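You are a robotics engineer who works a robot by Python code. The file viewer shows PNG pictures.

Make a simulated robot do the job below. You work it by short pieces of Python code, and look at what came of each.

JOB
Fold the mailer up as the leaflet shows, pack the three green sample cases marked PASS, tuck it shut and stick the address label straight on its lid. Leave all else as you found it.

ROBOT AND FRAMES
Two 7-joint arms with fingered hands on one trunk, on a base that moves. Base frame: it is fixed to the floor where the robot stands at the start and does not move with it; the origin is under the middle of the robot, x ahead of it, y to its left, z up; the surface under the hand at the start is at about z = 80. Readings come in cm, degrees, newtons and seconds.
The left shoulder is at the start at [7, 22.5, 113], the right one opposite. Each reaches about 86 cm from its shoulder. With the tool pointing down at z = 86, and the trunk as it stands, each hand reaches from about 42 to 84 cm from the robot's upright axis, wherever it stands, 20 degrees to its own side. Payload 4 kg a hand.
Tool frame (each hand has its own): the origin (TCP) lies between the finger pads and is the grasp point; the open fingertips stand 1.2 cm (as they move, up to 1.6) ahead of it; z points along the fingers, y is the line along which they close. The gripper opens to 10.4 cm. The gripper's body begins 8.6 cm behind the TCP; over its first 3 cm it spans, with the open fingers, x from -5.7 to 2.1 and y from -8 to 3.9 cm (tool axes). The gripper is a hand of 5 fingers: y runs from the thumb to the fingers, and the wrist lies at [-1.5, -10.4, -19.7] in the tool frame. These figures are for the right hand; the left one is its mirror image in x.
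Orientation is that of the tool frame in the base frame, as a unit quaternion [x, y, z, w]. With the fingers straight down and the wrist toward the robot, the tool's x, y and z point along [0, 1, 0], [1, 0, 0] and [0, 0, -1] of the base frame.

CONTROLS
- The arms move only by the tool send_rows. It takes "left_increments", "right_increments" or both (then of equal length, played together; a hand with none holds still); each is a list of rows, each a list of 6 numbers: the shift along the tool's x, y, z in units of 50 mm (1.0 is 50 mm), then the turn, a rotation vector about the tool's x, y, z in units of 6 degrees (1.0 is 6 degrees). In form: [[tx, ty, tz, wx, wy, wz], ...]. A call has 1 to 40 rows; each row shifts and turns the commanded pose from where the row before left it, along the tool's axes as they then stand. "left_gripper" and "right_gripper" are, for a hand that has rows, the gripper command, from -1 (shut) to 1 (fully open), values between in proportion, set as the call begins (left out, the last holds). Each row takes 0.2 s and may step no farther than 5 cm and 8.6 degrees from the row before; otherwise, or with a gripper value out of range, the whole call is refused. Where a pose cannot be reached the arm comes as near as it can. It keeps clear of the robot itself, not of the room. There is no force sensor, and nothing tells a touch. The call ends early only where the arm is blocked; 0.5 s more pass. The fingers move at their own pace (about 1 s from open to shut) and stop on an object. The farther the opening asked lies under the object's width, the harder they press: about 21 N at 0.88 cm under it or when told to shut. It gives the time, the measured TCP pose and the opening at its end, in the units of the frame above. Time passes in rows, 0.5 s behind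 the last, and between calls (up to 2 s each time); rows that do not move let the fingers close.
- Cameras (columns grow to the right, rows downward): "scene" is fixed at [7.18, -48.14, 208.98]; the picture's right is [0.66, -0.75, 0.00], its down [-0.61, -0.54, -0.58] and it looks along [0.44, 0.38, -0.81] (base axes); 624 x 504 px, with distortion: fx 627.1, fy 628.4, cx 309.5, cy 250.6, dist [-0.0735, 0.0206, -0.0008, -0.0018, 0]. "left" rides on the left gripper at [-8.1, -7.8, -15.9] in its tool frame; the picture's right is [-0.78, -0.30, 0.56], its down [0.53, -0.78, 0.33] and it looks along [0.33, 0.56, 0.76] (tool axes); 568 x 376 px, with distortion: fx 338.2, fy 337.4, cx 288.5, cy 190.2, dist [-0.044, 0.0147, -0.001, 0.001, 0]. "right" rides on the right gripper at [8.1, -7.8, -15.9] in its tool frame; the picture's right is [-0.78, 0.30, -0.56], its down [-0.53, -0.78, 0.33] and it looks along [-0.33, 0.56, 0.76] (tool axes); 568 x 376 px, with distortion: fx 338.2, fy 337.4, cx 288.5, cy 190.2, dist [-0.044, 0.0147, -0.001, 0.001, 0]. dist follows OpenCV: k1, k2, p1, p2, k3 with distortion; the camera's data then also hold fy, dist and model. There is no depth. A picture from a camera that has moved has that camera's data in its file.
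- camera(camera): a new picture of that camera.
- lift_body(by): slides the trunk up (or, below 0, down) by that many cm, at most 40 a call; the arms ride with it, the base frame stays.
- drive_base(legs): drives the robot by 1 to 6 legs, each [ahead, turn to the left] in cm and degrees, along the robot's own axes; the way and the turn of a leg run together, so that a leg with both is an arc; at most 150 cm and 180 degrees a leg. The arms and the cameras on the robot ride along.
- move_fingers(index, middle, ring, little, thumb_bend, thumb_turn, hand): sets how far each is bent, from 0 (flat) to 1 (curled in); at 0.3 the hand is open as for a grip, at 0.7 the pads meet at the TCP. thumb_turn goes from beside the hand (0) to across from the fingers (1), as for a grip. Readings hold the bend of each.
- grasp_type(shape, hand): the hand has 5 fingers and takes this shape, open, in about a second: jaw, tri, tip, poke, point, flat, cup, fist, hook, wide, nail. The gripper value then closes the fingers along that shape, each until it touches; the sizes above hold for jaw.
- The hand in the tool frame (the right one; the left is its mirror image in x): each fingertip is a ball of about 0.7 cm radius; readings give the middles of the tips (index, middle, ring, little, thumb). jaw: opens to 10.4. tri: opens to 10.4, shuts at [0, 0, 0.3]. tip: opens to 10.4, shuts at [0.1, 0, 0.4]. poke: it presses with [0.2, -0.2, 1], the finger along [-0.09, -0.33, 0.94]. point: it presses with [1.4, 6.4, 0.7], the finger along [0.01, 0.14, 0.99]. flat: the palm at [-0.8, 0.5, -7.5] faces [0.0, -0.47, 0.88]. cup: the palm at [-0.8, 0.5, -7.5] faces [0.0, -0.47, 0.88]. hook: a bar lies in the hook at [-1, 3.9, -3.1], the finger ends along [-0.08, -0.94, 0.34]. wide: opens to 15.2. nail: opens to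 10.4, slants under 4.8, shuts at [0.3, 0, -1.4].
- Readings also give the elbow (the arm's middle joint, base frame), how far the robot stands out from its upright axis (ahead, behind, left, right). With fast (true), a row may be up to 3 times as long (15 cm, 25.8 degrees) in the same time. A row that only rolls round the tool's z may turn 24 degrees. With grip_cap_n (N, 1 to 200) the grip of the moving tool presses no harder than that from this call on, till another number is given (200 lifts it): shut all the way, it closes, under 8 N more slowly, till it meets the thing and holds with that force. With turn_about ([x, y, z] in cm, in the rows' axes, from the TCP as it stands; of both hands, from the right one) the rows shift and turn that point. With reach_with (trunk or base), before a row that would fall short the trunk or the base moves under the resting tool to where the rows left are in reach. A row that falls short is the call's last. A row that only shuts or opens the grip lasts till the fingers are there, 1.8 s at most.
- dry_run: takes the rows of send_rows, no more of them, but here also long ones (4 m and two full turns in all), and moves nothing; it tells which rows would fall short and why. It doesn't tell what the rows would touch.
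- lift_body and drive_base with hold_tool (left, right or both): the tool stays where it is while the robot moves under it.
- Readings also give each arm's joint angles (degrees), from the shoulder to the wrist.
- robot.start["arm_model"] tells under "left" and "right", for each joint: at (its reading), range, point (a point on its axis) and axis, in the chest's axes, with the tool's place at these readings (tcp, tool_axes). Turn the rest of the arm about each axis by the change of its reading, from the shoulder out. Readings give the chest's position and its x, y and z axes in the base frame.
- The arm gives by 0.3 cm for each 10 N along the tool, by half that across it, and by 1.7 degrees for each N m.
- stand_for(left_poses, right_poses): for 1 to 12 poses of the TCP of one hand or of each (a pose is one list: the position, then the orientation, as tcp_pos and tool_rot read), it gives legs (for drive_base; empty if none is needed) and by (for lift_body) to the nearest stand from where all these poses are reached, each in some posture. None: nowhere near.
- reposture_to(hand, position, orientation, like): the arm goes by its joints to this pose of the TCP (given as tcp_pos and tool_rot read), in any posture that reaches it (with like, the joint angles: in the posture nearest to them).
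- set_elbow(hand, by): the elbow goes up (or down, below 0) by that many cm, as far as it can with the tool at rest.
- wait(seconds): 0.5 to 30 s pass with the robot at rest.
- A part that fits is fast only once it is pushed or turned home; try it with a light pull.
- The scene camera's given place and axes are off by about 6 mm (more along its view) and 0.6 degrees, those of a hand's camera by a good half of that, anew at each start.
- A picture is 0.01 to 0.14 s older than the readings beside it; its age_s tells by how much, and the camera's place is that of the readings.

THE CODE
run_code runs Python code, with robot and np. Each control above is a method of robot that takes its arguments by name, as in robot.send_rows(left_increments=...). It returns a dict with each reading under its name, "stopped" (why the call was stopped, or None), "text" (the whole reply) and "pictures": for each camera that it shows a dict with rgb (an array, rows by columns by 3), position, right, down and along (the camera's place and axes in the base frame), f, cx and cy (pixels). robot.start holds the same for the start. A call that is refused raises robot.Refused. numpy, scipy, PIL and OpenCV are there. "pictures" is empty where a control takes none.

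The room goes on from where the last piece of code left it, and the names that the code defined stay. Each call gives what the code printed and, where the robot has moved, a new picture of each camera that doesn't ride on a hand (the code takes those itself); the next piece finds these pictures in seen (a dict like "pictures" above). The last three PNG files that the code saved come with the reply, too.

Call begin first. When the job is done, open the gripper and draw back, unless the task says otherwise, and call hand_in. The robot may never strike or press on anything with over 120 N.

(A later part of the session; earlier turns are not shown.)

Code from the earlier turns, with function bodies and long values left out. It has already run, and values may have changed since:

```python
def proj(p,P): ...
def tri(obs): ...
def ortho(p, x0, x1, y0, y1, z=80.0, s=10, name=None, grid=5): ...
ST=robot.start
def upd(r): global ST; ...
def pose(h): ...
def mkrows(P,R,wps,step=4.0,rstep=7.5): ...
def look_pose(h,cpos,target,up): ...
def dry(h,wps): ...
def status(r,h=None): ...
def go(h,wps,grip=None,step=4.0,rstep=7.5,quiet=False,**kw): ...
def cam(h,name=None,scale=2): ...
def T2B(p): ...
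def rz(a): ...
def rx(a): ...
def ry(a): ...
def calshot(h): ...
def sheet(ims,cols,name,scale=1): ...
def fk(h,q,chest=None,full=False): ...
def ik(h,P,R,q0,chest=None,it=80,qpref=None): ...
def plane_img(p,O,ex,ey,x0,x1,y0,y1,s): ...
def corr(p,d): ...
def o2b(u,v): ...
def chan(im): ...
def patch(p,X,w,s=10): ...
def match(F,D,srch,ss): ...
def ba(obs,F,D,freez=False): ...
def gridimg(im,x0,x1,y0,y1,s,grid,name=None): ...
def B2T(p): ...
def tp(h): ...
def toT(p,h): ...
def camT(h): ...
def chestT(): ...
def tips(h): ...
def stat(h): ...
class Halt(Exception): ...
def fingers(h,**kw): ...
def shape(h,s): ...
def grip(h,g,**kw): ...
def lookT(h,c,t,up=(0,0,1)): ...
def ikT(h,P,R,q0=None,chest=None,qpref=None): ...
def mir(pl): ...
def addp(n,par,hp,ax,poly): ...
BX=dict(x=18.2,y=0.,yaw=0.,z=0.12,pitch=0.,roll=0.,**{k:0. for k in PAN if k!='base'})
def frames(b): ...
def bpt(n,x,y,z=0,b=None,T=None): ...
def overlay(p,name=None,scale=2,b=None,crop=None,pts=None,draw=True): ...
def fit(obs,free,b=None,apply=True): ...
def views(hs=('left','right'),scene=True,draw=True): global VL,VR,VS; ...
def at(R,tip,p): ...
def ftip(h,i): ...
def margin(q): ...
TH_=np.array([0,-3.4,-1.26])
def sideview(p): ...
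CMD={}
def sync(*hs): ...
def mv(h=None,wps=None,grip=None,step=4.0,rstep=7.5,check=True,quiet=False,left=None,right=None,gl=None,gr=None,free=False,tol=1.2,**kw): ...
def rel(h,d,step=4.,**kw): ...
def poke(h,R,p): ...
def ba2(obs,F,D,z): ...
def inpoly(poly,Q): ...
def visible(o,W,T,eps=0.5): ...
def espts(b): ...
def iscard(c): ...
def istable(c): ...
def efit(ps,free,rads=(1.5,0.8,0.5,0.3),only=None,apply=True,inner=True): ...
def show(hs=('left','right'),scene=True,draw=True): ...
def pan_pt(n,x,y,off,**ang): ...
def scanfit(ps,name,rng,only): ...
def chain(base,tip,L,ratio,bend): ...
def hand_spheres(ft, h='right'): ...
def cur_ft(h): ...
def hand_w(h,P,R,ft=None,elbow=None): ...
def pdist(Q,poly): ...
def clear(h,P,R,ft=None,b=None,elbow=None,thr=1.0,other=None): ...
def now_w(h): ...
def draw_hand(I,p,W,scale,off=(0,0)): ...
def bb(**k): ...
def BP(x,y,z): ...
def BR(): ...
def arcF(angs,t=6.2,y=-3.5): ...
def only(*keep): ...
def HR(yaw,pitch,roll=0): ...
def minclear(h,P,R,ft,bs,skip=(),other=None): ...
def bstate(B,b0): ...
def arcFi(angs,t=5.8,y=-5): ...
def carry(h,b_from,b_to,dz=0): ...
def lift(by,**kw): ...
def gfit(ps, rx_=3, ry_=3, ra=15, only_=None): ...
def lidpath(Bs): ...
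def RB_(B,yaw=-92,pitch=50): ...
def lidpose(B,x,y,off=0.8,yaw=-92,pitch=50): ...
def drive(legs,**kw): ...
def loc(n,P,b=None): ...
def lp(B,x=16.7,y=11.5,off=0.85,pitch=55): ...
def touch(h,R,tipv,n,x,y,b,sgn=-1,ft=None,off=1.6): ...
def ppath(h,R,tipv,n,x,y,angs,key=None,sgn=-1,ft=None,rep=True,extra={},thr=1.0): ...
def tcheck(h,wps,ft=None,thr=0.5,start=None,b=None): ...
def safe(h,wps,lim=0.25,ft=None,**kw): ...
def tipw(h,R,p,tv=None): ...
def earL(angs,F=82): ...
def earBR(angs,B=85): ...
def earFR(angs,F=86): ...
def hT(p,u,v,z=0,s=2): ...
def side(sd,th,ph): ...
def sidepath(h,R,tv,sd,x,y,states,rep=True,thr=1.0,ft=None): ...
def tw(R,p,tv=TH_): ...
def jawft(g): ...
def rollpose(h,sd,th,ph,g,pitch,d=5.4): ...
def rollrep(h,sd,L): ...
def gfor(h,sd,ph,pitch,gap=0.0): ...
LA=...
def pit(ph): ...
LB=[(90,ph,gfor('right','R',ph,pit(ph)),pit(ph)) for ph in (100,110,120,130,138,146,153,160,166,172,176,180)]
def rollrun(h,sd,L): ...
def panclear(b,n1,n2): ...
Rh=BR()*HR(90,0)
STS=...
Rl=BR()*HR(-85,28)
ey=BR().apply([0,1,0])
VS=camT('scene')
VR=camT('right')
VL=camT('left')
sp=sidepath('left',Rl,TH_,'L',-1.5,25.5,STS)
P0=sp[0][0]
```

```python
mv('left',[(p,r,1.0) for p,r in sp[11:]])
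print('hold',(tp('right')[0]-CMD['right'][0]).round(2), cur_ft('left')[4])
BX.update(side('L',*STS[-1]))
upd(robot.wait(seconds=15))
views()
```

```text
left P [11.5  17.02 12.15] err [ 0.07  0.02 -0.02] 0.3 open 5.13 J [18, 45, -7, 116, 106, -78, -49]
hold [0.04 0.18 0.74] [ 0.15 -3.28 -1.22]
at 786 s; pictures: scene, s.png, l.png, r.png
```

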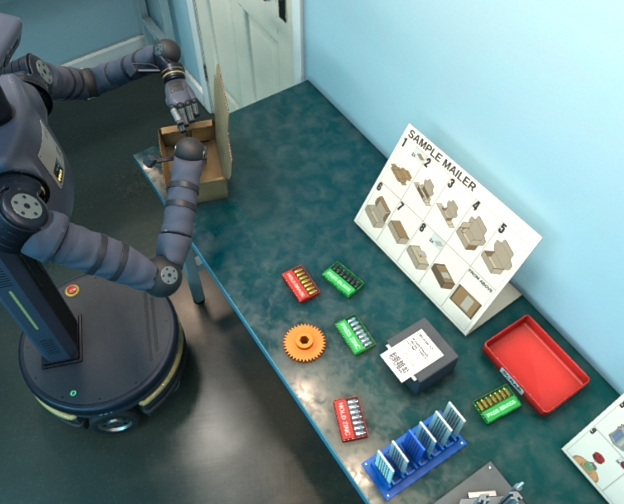

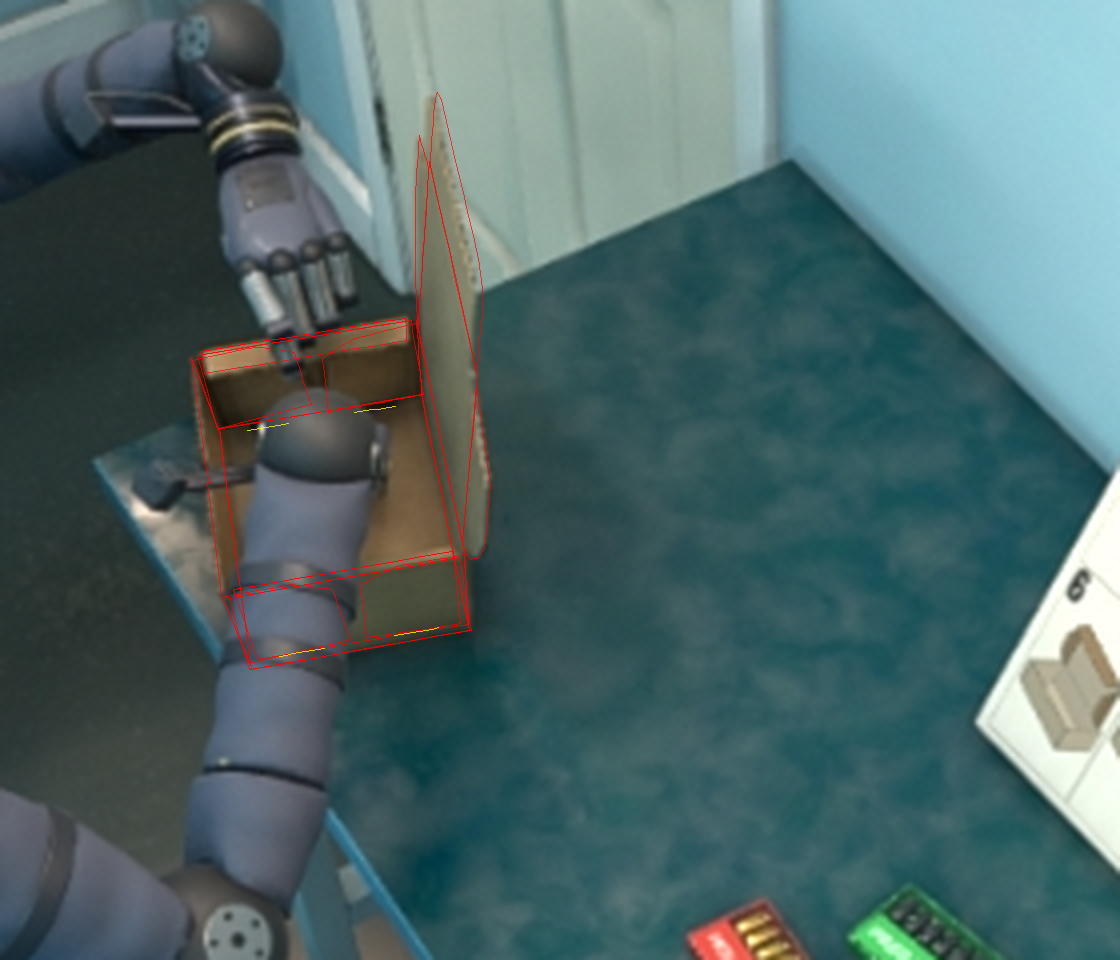

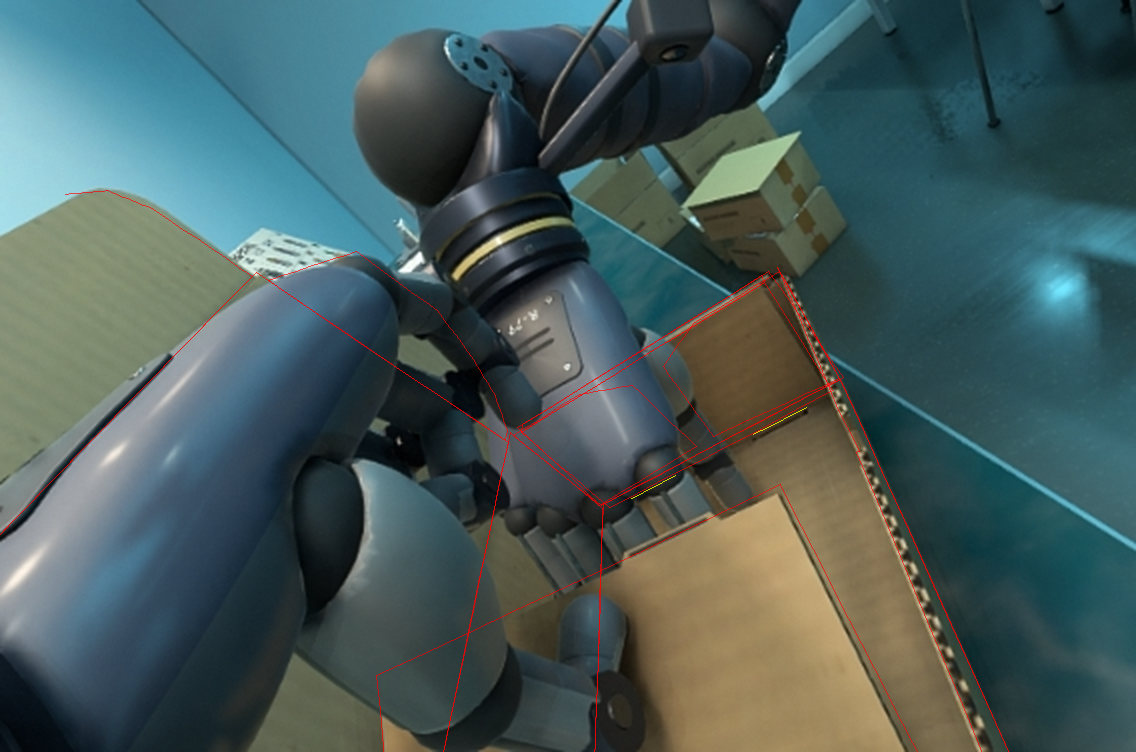

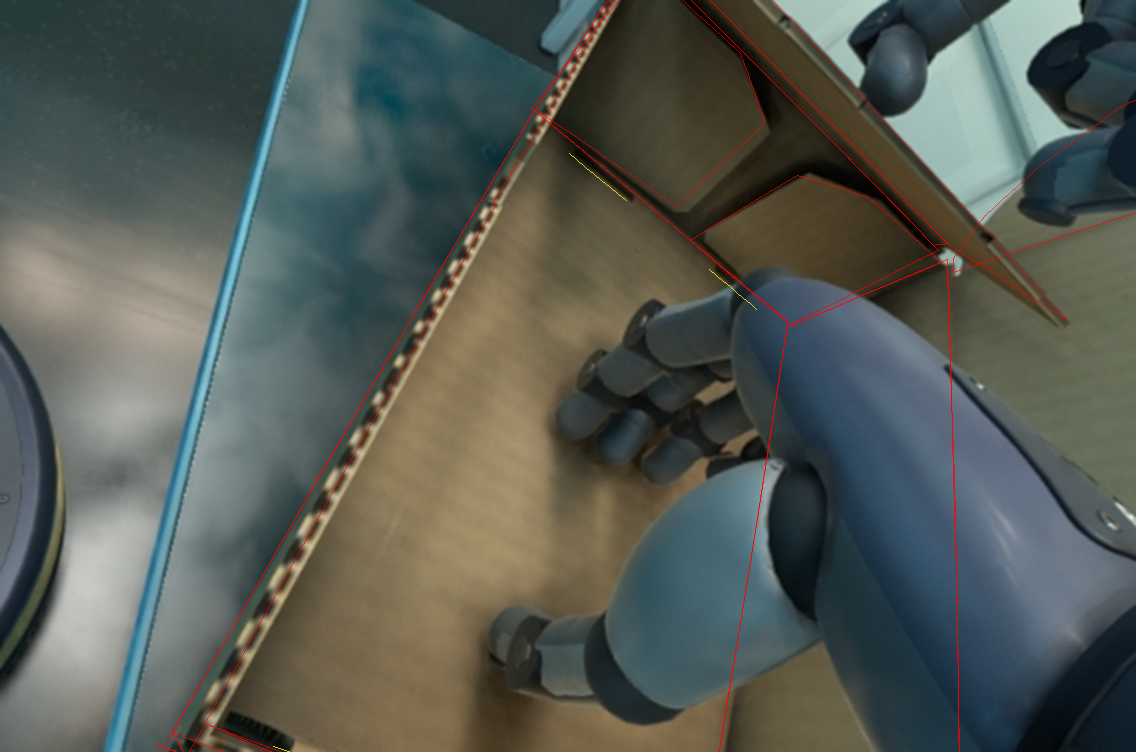

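```python
mv('left',[(p,r,1.2) for p,r in sp[-2:10:-1]])
P,R=CMD['left']; mv('left',[(P+6*ey+[0,0,2],R)],free=True)
shape('left','jaw'); grip('left',0.35); upd(robot.wait(seconds=1.5))
BX.update(side('L',70,28))
VS=camT('scene');VR=camT('right');VL=camT('left')
efit([VS,VR,VL],['oL','iL'],rads=(1.0,0.6,0.4,0.3))
print(cur_ft('left'))
views()
LBL=[(90,ph,gfor('left','L',ph,pit(ph)),pit(ph)) for _,ph,_,_ in LB]
print(np.round(LBL,2))
rollrep('left','L',LA+LBL)
```

```text
left P [15.43 28.   12.78] err [ 0.01 -0.02  0.14] 0.22 open 5.16 J [11, 52, 8, 104, 118, -90, -62]
left P [17.45 33.7  14.39] err [-0.03  0.03 -0.25] 0.22 open 5.16 J [11, 57, 12, 96, 123, -97, -66]
{'oL': 68.01, 'iL': 22.94} n [241, 170, 172] med 0.5
[[ 0.53  4.23  0.41]
 [-1.09  4.2   0.33]
 [-2.78  4.43 -0.01]
 [-4.25  4.4  -1.35]
 [-0.02 -4.32  0.44]]
[[ 9.000e+01  1.000e+02  8.000e-02  1.900e+01]
 [ 9.000e+01  1.100e+02  5.000e-02  1.647e+01]
 [ 9.000e+01  1.200e+02 -1.000e-02  1.393e+01]
 [ 9.000e+01  1.300e+02 -1.000e-01  1.140e+01]
 [ 9.000e+01  1.380e+02 -1.900e-01  9.370e+00]
 [ 9.000e+01  1.460e+02 -3.000e-01  7.350e+00]
 [ 9.000e+01  1.530e+02 -4.000e-01  5.570e+00]
 [ 9.000e+01  1.600e+02 -5.100e-01  3.800e+00]
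 [ 9.000e+01  1.660e+02 -6.100e-01  2.280e+00]
 [ 9.000e+01  1.720e+02 -7.100e-01  7.600e-01]
 [ 9.000e+01  1.760e+02 -7.800e-01  0.000e+00]
 [ 9.000e+01  1.800e+02 -8.500e-01  0.000e+00]]
(62, 22, 0.35, 25) 23 thumb h 13.9 gap 6.82 {'mid/iL': 0.0, 'midT/iL': 0.02, 'rng/iL': 0.46, 'rngT/iL': 0.48, 'idx/iL': 0.59, 'idxT/iL': 0.6}
(70, 28, 0.35, 25) 26 thumb h 12.4 gap 5.85 {'mid/iL': -0.0, 'midT/iL': 0.02, 'idxT/iL': 0.2, 'rngT/iL': 0.39, 'rng/iL': 0.55, 'idx/iL': 0.56}
(78, 35, 0.35, 25) 28 thumb h 10.9 gap 4.86 {'midT/iL': 0.0, 'idxT/iL': 0.02, 'mid/iL': 0.26, 'rngT/iL': 0.28}
(85, 42, 0.35, 25) 30 thumb h 9.6 gap 3.96 {'midT/iL': 0.0, 'idxT/iL': 0.03, 'rngT/iL': 0.34}
(89, 50, 0.35, 24) 33 thumb h 8.7 gap 3.16 {'midT/iL': 0.0, 'idxT/iL': 0.03, 'rngT/iL': 0.37}
(90, 60, 0.35, 23) 34 thumb h 8.0 gap 2.45 {'midT/iL': 0.0, 'idxT/iL': 0.03, 'rngT/iL': 0.38}
(90, 70, 0.35, 22) 35 thumb h 7.3 gap 1.94 {'midT/iL': 0.0, 'idxT/iL': 0.03, 'rngT/iL': 0.38}
(90, 80, 0.35, 21) 36 thumb h 6.5 gap 1.57 {'midT/iL': 0.0, 'idxT/iL': 0.03, 'rngT/iL': 0.38}
(90, 90, 0.35, 20) 36 thumb h 5.7 gap 1.35 {'midT/iL': 0.0, 'idxT/iL': 0.03, 'rngT/iL': 0.36}
(90, 100, 0.35, 19) 36 thumb h 4.8 gap 1.31 {'midT/iL': 0.0, 'idxT/iL': 0.03, 'rngT/iL': 0.33}
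(90, 100, np.float64(0.08), 19) 35 thumb h 5.3 gap 0.00 {'thbT/eFL': -0.05, 'thbT/oL': 0.0, 'midT/iL': 0.0, 'idxT/iL': 0.03, 'rngT/iL': 0.33}
(90, 110, np.float64(0.05), 16) 35 thumb h 4.6 gap -0.00 {'thbT/eFL': -0.04, 'thbT/oL': -0.0, 'midT/iL': 0.0, 'idxT/iL': 0.03, 'rngT/iL': 0.31}
(90, 120, np.float64(-0.01), 14) 34 thumb h 4.0 gap 0.00 {'thbT/eFL': -0.04, 'thbT/oL': 0.0, 'midT/iL': 0.0, 'idxT/iL': 0.02, 'rngT/iL': 0.28}
(90, 130, np.float64(-0.1), 11) 34 thumb h 3.5 gap -0.00 {'thbT/eFL': -0.04, 'thbT/oL': 0.0, 'midT/iL': 0.0, 'idxT/iL': 0.02, 'rngT/iL': 0.24}
(90, 138, np.float64(-0.19), 9) 34 thumb h 3.2 gap -0.00 {'thbT/eFL': -0.04, 'thbT/oL': -0.0, 'midT/iL': 0.0, 'idxT/iL': 0.02, 'rngT/iL': 0.21}
(90, 146, np.float64(-0.3), 7) 33 thumb h 2.8 gap 0.00 {'thbT/eFL': -0.04, 'thbT/oL': 0.0, 'midT/iL': 0.0, 'idxT/iL': 0.02, 'rngT/iL': 0.17}
(90, 153, np.float64(-0.4), 6) 33 thumb h 2.6 gap 0.00 {'thbT/eFL': -0.04, 'thbT/oL': 0.0, 'midT/iL': 0.0, 'idxT/iL': 0.01, 'rngT/iL': 0.14, 'litT/iL': 0.58}
(90, 160, np.float64(-0.51), 4) 33 thumb h 2.4 gap 0.00 {'thbT/eFL': -0.03, 'thbT/oL': 0.0, 'midT/iL': 0.0, 'idxT/iL': 0.01, 'rngT/iL': 0.11, 'litT/iL': 0.44}
(90, 166, np.float64(-0.61), 2) 32 thumb h 2.2 gap -0.00 {'thbT/eFL': -0.03, 'thbT/oL': -0.0, 'midT/iL': 0.0, 'idxT/iL': 0.01, 'rngT/iL': 0.08, 'litT/iL': 0.32}
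(90, 172, np.float64(-0.71), 1) 32 thumb h 2.1 gap 0.00 {'thbT/eFL': -0.03, 'thbT/oL': 0.0, 'midT/iL': 0.0, 'idxT/iL': 0.01, 'rngT/iL': 0.05, 'litT/iL': 0.2, 'rngT/eBL': 0.45, 'litT/eBL': 0.59, 'midT/eBL': 0.6}
(90, 176, np.float64(-0.78), 0) 32 thumb h 2.0 gap 0.00 {'thbT/eFL': -0.03, 'thbT/oL': -0.0, 'idxT/iL': 0.0, 'midT/iL': 0.0, 'rngT/iL': 0.03, 'rngT/eBL': 0.09, 'litT/iL': 0.11, 'litT/eBL': 0.24, 'midT/eBL': 0.3}
(90, 180, np.float64(-0.85), 0) 32 thumb h 1.9 gap 0.00 {'rngT/eBL': -0.28, 'litT/eBL': -0.13, 'thbT/eFL': -0.03, 'thbT/oL': 0.0, 'midT/iL': 0.0, 'rngT/iL': 0.0, 'litT/iL': 0.0, 'idxT/iL': 0.0, 'midT/eBL': 0.06, 'lit/eBL': 0.36, 'lit/iL': 0.5}
at 794 s; pictures: scene, s.png, l.png, r.png
```

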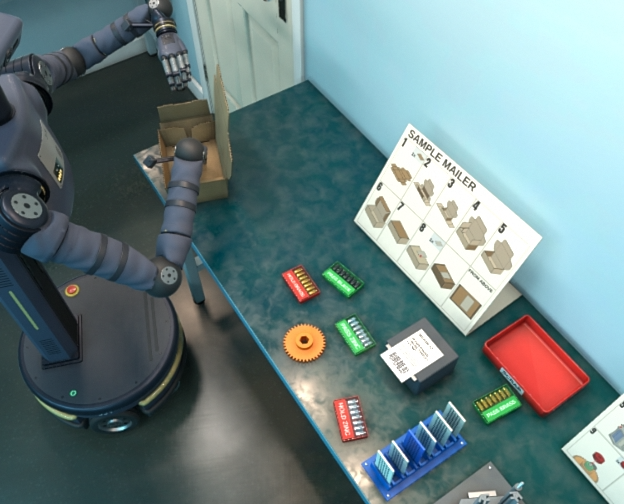

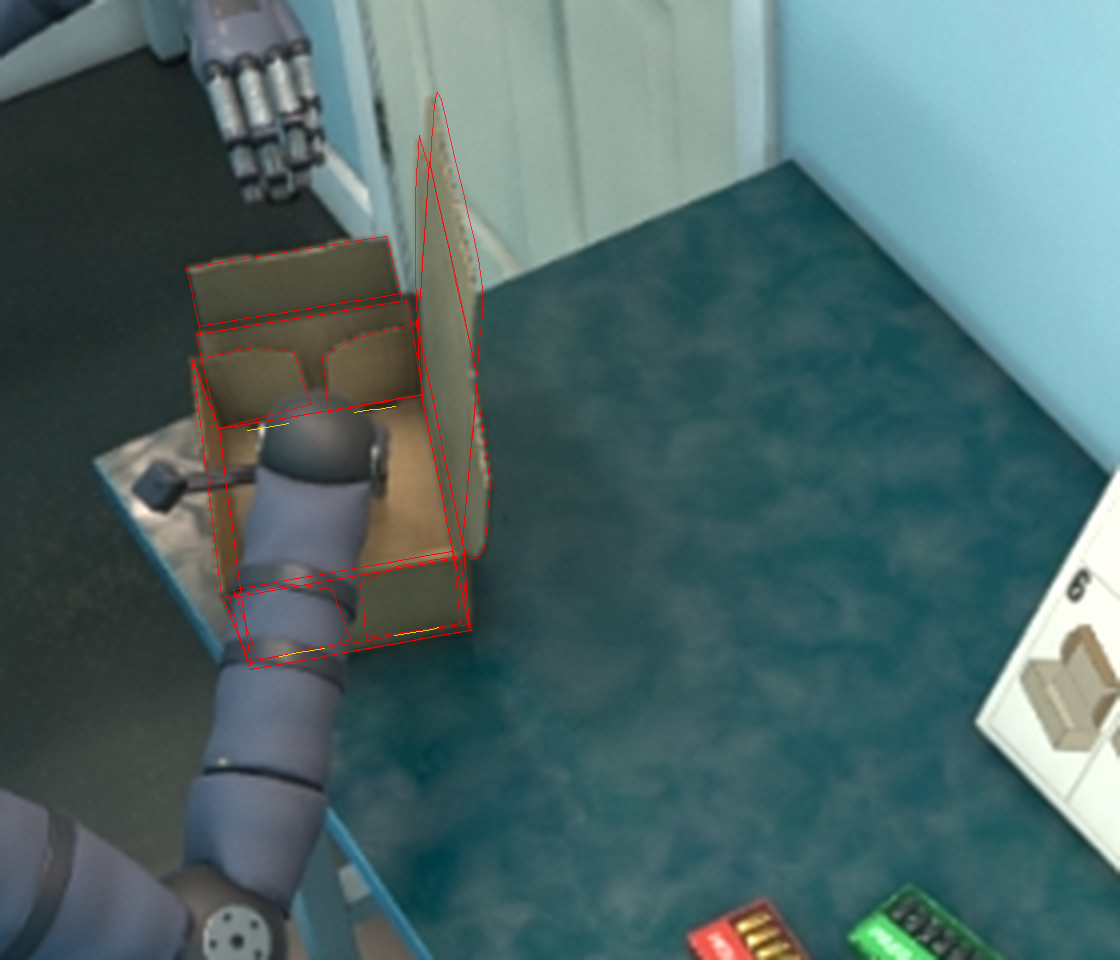

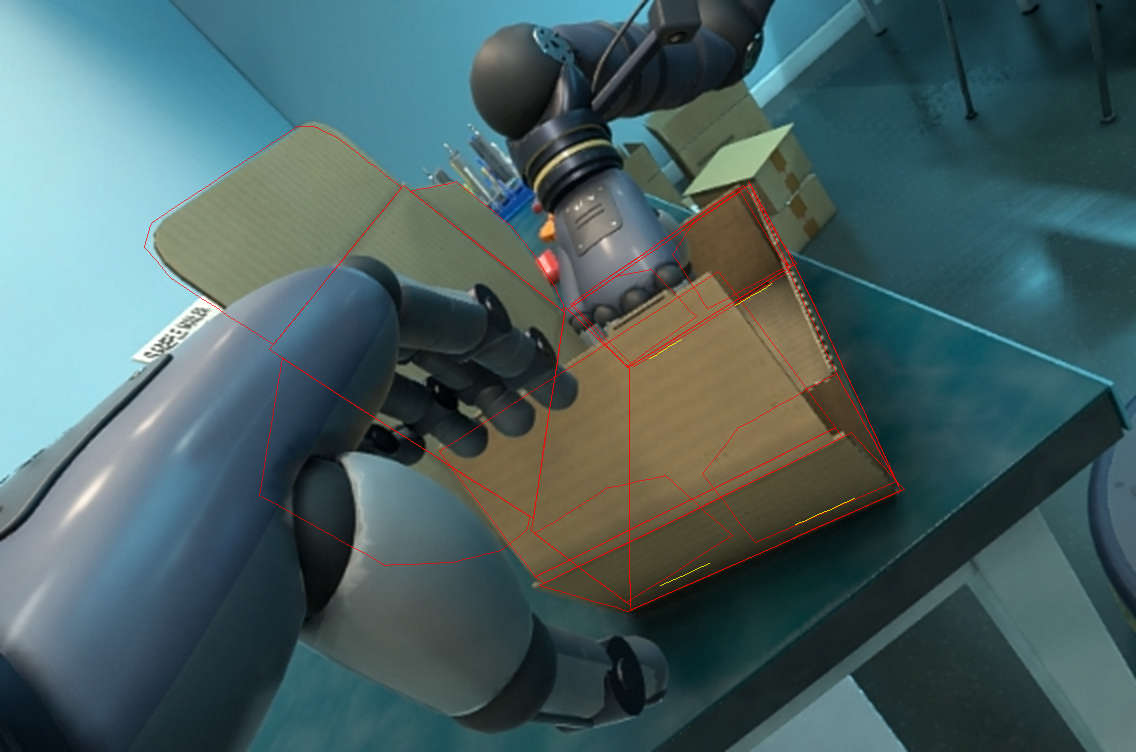

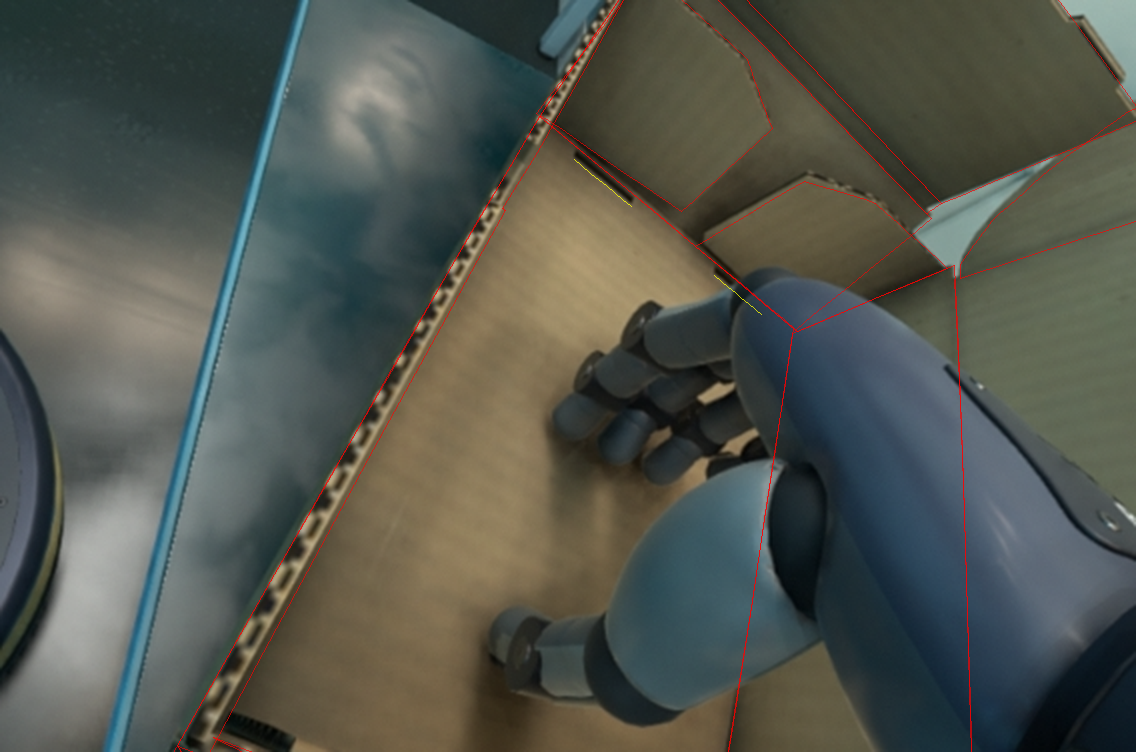

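```python
P,R,b,ft=rollpose('left','L',58,30,0.35,25)
safe('left',[(P+1.0*ey,R)])
LAL=[(62,32,.35,25),(70,36,.35,25),(78,39,.35,25),(85,44,.35,25)]+LA[4:]
wp=[rollpose('left','L',*x)[:2]+(1.0,) for x in LAL]
mv('left',wp)
BX.update(side('L',90,100))
print('hold',(tp('right')[0]-CMD['right'][0]).round(2), cur_ft('left'))
views()
```

```text
left P [18.07 35.05 10.77] err [0.12 0.03 0.  ] 0.34 open 7.37 J [14, 56, 7, 90, 119, -102, -74]
left P [13.9  23.42  6.68] err [ 0.14 -0.02  0.09] 0.22 open 7.28 J [15, 49, -6, 108, 106, -87, -62]
hold [0.06 0.16 0.7 ] [[ 0.59  4.23  0.36]
 [-1.09  4.3   0.43]
 [-2.78  4.43 -0.01]
 [-4.25  4.4  -1.35]
 [-0.02 -4.32  0.44]]
at 800 s; pictures: scene, s.png, l.png, r.png
```

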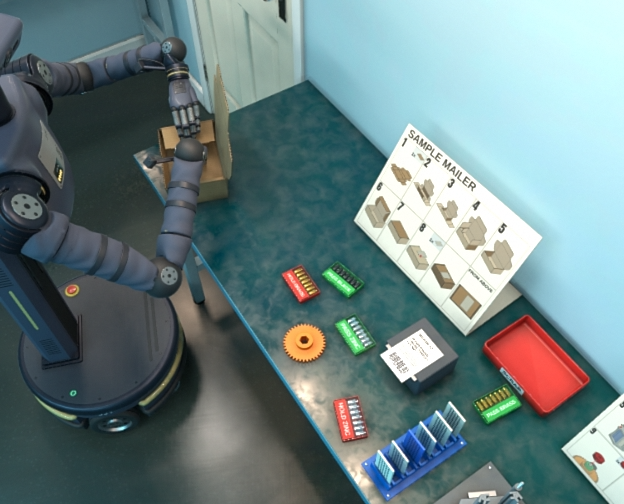

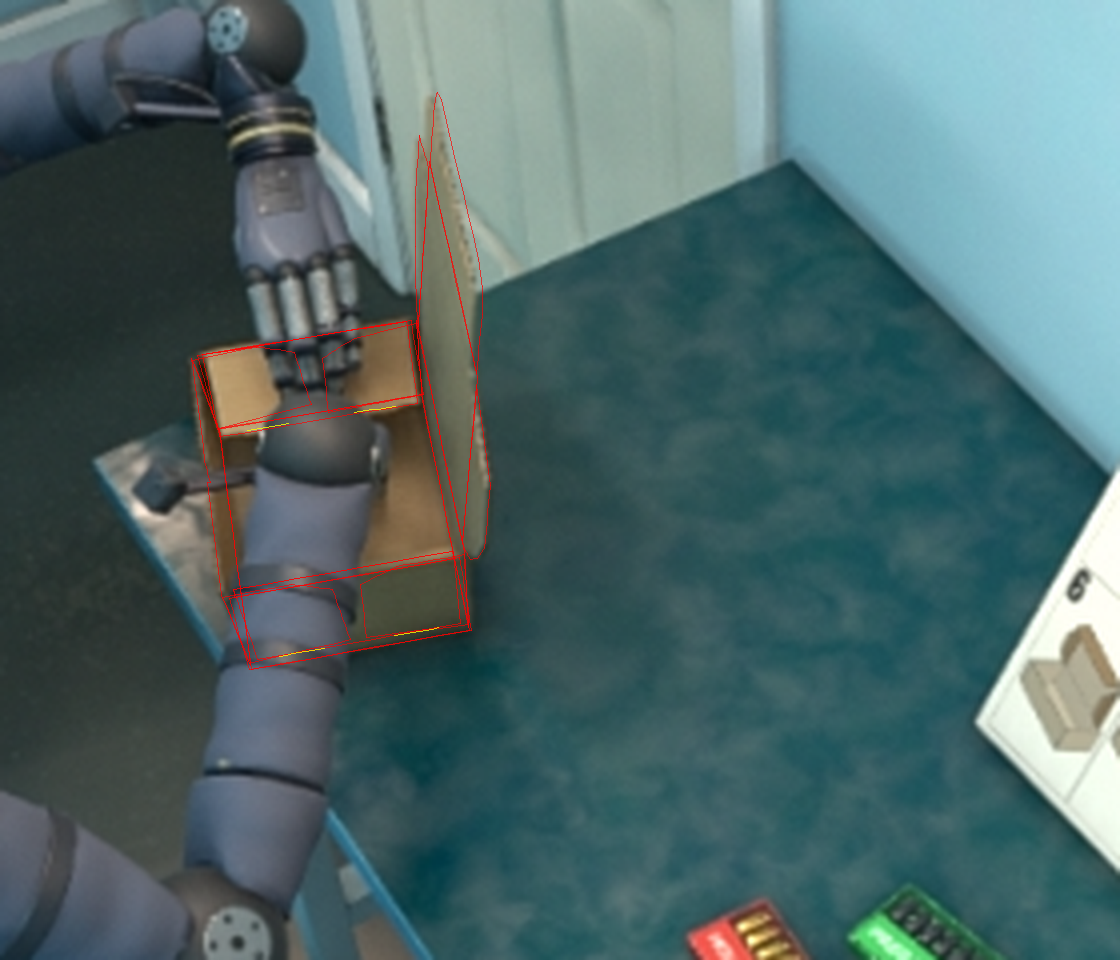

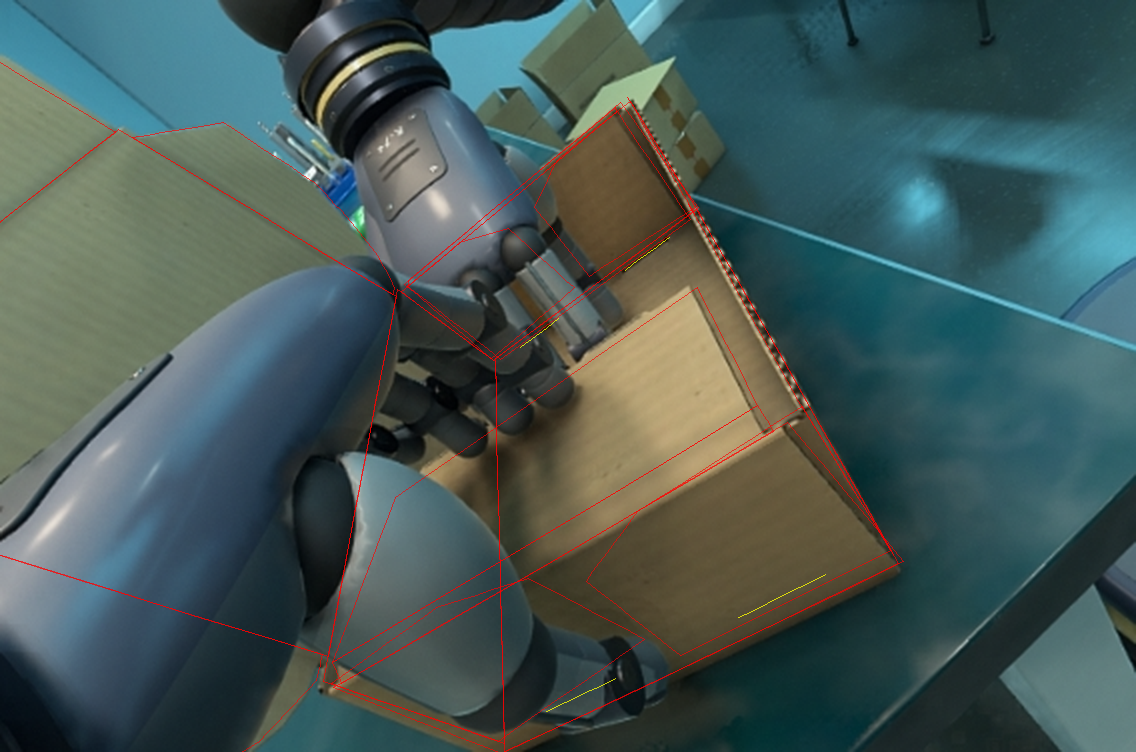

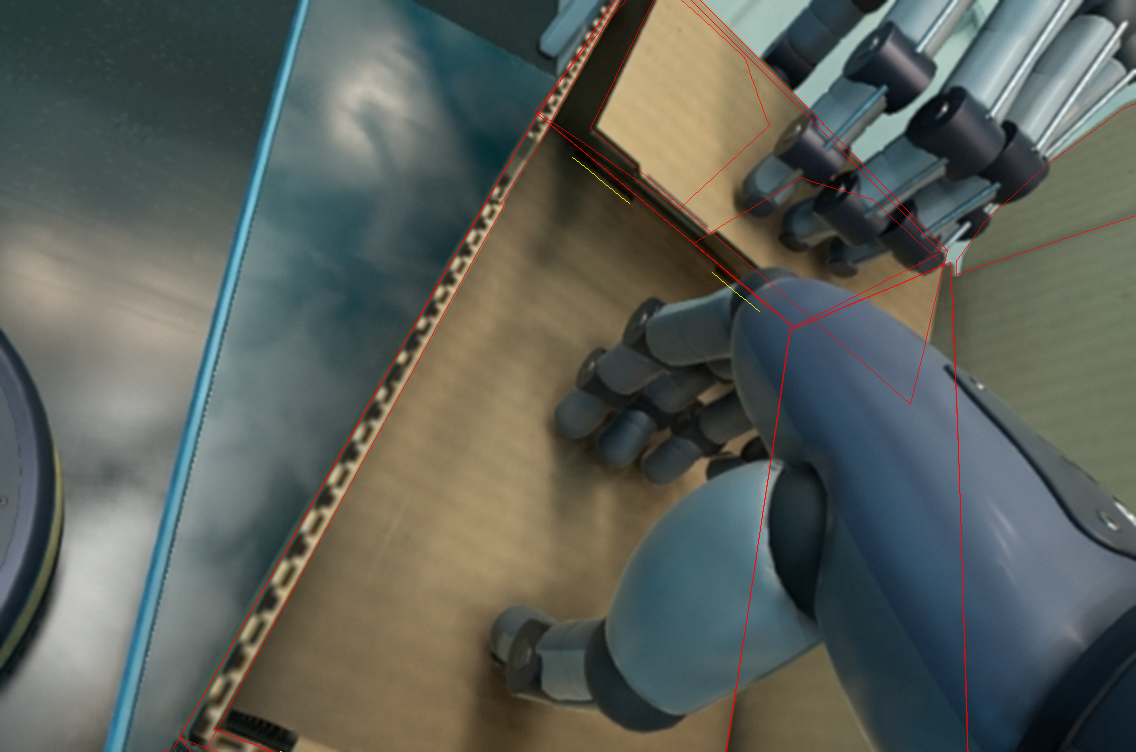

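```python
rollrun('left','L',LBL[:8])
views()
```

```text
100 err [0.07 0.23 0.06] tips y [ 3.19  3.38  3.6   3.79 -3.41] want 3.57 hold [-0.13  0.23  0.69]
110 err [-0.02  0.1   0.26] tips y [ 3.3   3.34  2.76  3.16 -3.41] want 3.48 hold [-0.12  0.22  0.68]
120 err [ 0.02 -0.04  0.27] tips y [ 3.24  3.34  2.82  3.16 -3.54] want 3.32 hold [-0.01  0.1   0.78]
130 err [0.04 0.15 0.3 ] tips y [ 2.83  3.    2.6   2.76 -2.93] want 3.08 hold [0.01 0.16 0.76]
138 err [-0.06  0.09  0.23] tips y [ 2.58  2.85  2.34  2.48 -2.82] want 2.85 hold [0.03 0.05 0.69]
146 err [-0.07  0.13  0.29] tips y [ 2.31  2.4   2.11  2.27 -2.54] want 2.58 hold [-0.01  0.08  0.66]
153 err [0.1  0.09 0.29] tips y [ 1.93  2.14  1.87  1.97 -2.29] want 2.32 hold [-0.04  0.15  0.77]
160 err [0.11 0.31 0.14] tips y [ 1.59  1.82  1.65  1.76 -1.79] want 2.03 hold [-0.04  0.18  0.76]
at 809 s; pictures: scene, s.png, l.png, r.png
```

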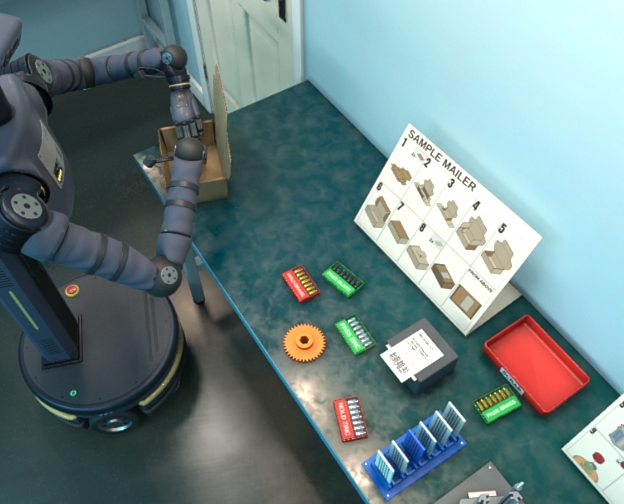

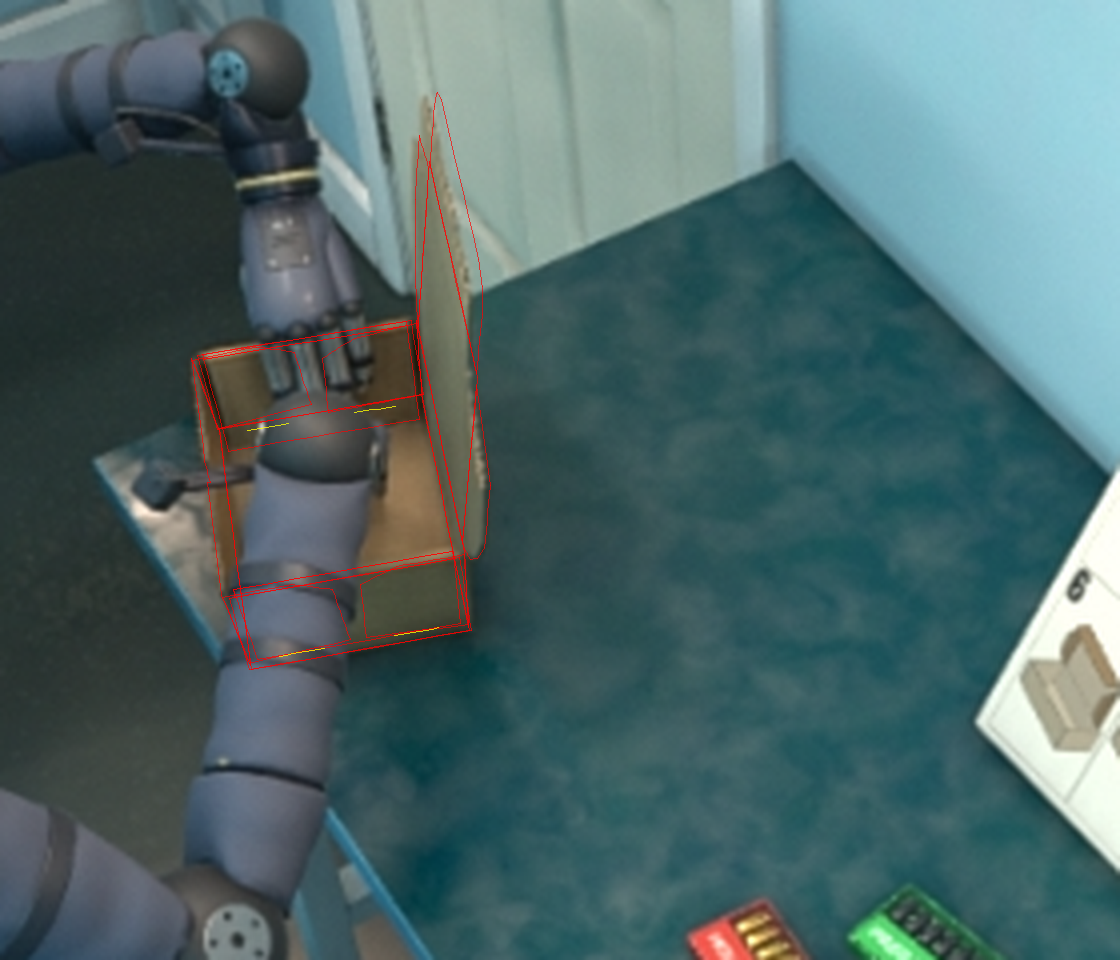

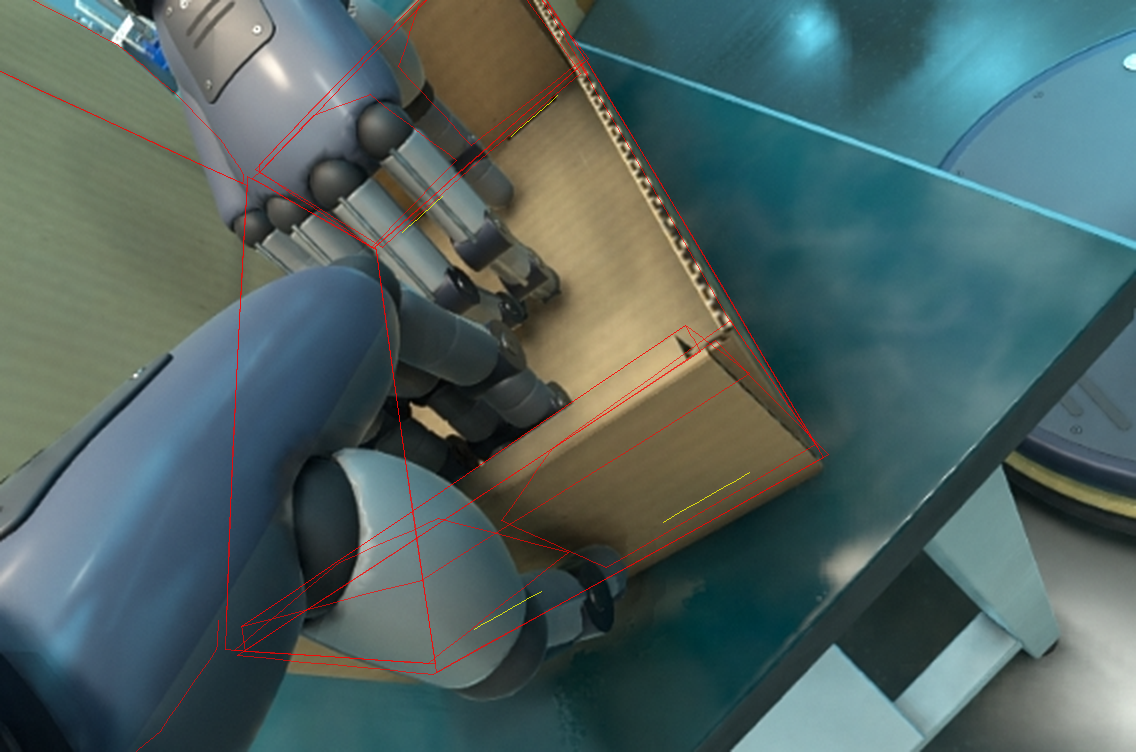

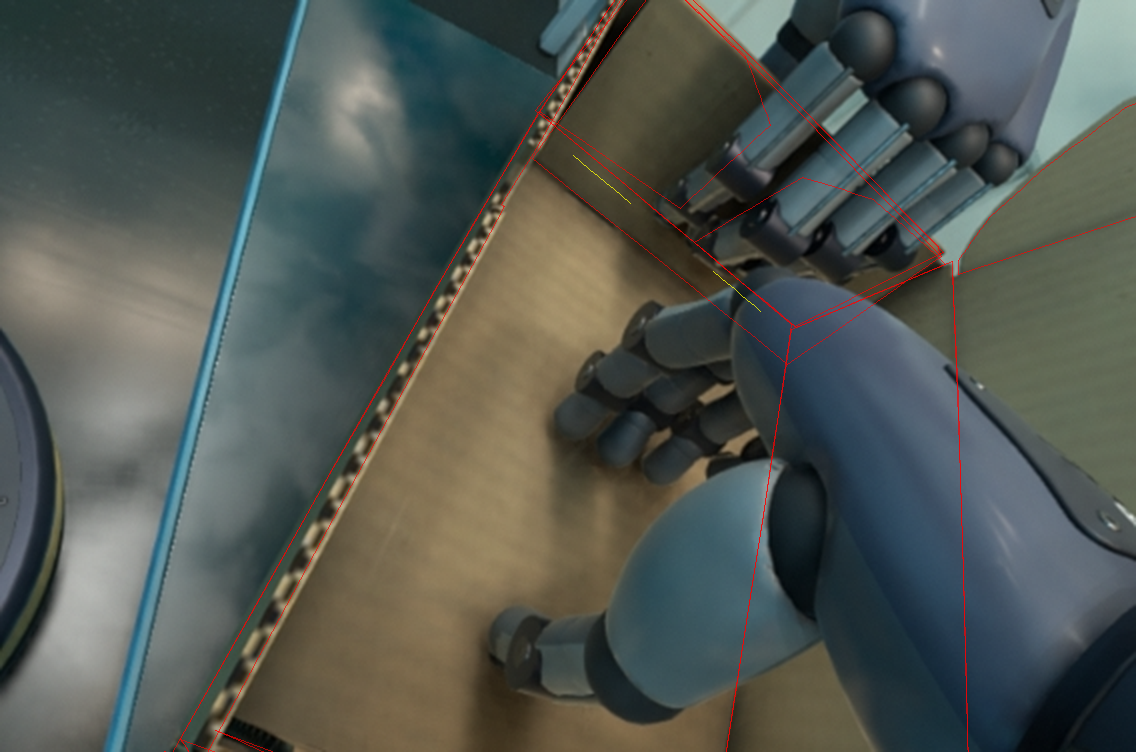

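```python
rollrun('left','L',LBL[8:])
grip('left',-1,grip_cap_n=200)
upd(robot.wait(seconds=1.5))
print(cur_ft('left'), ST['left_opening'], BR().inv().apply(tp('left')[0]-CMD['left'][0]).round(2))
upd(robot.wait(seconds=25))
grip('left',-0.3); upd(robot.wait(seconds=2))
views(draw=False)
```

```text
166 err [0.08 0.09 0.33] tips y [ 1.65  1.71  1.58  1.67 -1.68] want 1.77 hold [-0.09  0.14  0.73]
172 err [ 0.08 -0.12  0.51] tips y [ 1.5   1.64  1.57  1.53 -1.64] want 1.51 hold [-0.02  0.14  0.76]
176 err [ 0.08 -0.25  0.58] tips y [ 1.5   1.64  1.49  1.53 -1.43] want 1.32 hold [-0.03  0.12  0.75]
180 err [-0.02 -0.21  0.67] tips y [ 1.52  1.46  1.55  1.53 -1.43] want 1.14 hold [-0.11  0.05  0.72]
[[ 0.45  1.39  0.31]
 [-1.17  1.46  0.2 ]
 [-2.82  1.4  -0.15]
 [-4.26  1.53 -1.34]
 [ 0.03 -1.34  0.2 ]] 1.87 [-0.02 -0.16  0.65]
at 844 s; pictures: scene, s.png, l.png, r.png
```

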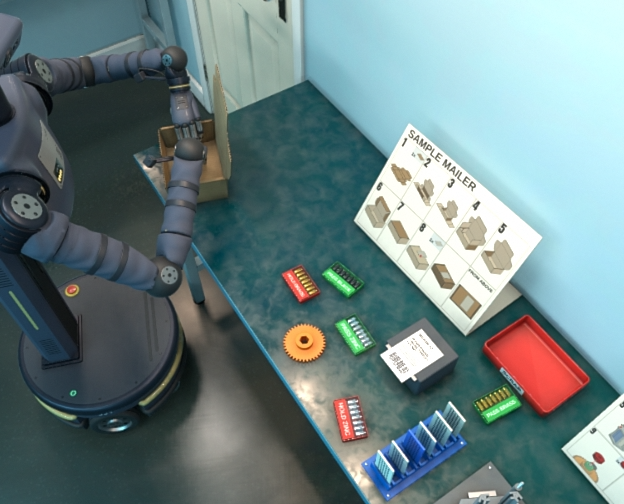

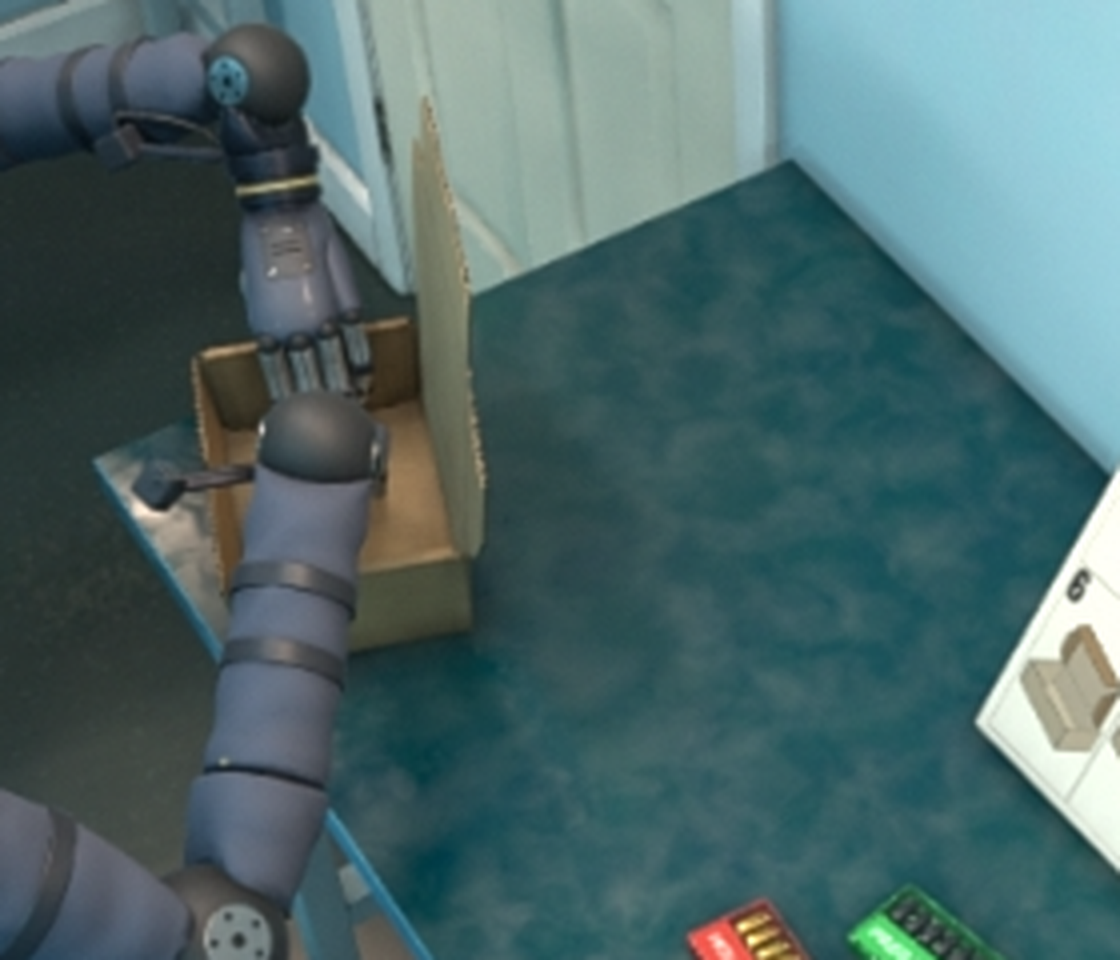

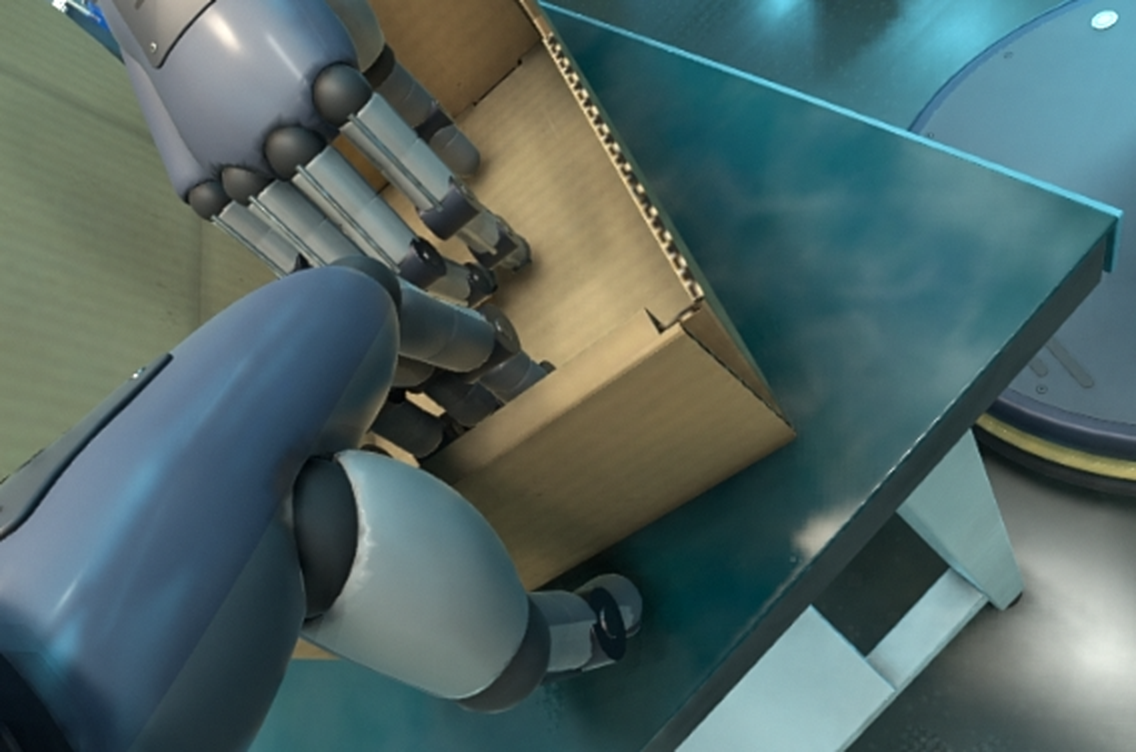

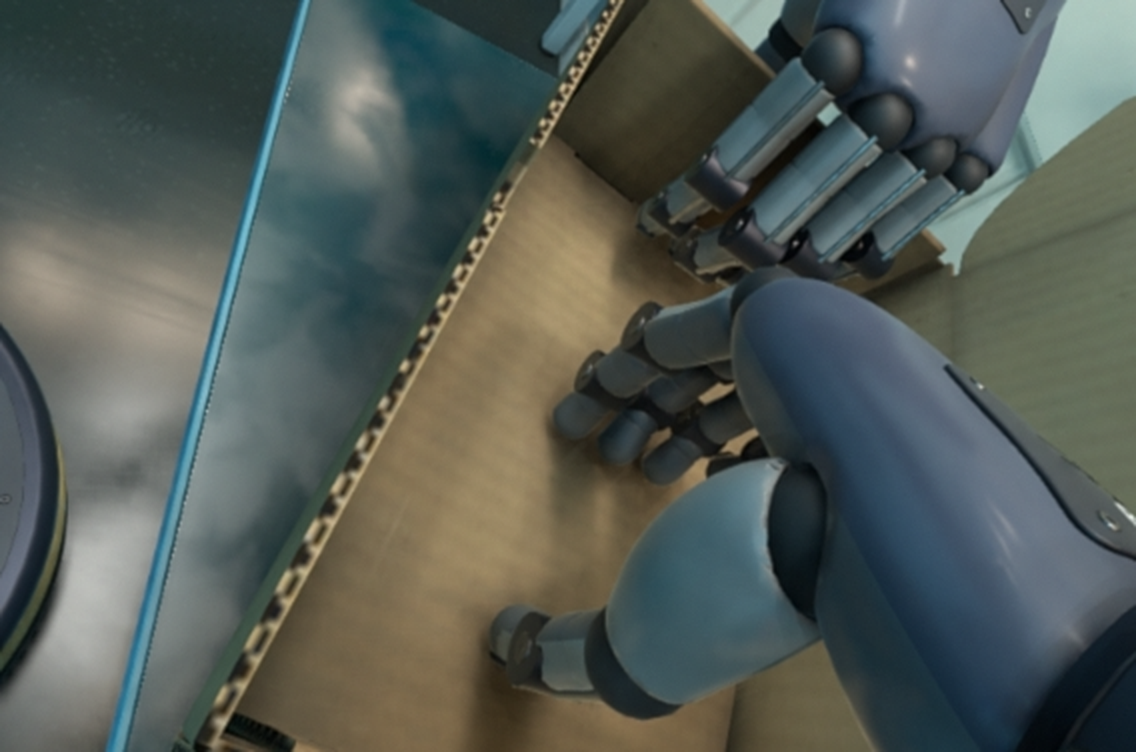

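```python
print(cur_ft('left'), BR().inv().apply(tp('left')[0]-CMD['left'][0]).round(2))
overlay(VR,'a.png',6,crop=(250,0,400,130),draw=True)
P,R=CMD['left']; print(BR().inv().apply(P-BP(0,0,0)))
grip('left',-1); upd(robot.wait(seconds=1.0))
print(cur_ft('left')[:,1], ST['left_opening'], BR().inv().apply(tp('left')[0]-CMD['left'][0]).round(2))
VR=camT('right'); overlay(VR,'b.png',6,crop=(250,0,400,130),draw=False)
```

```text
[[ 0.61  2.51  0.38]
 [-1.14  2.47  0.29]
 [-2.72  2.47 -0.01]
 [-4.33  2.71 -1.34]
 [ 0.05 -2.64  0.32]] [-0.14  0.13  0.02]
[-1.2   11.284  2.33 ]
[ 0.9   1.02  0.9   0.83 -0.85] 0.33 [-0.13  0.15  0.03]
at 846 s; pictures: scene, a.png, b.png
```

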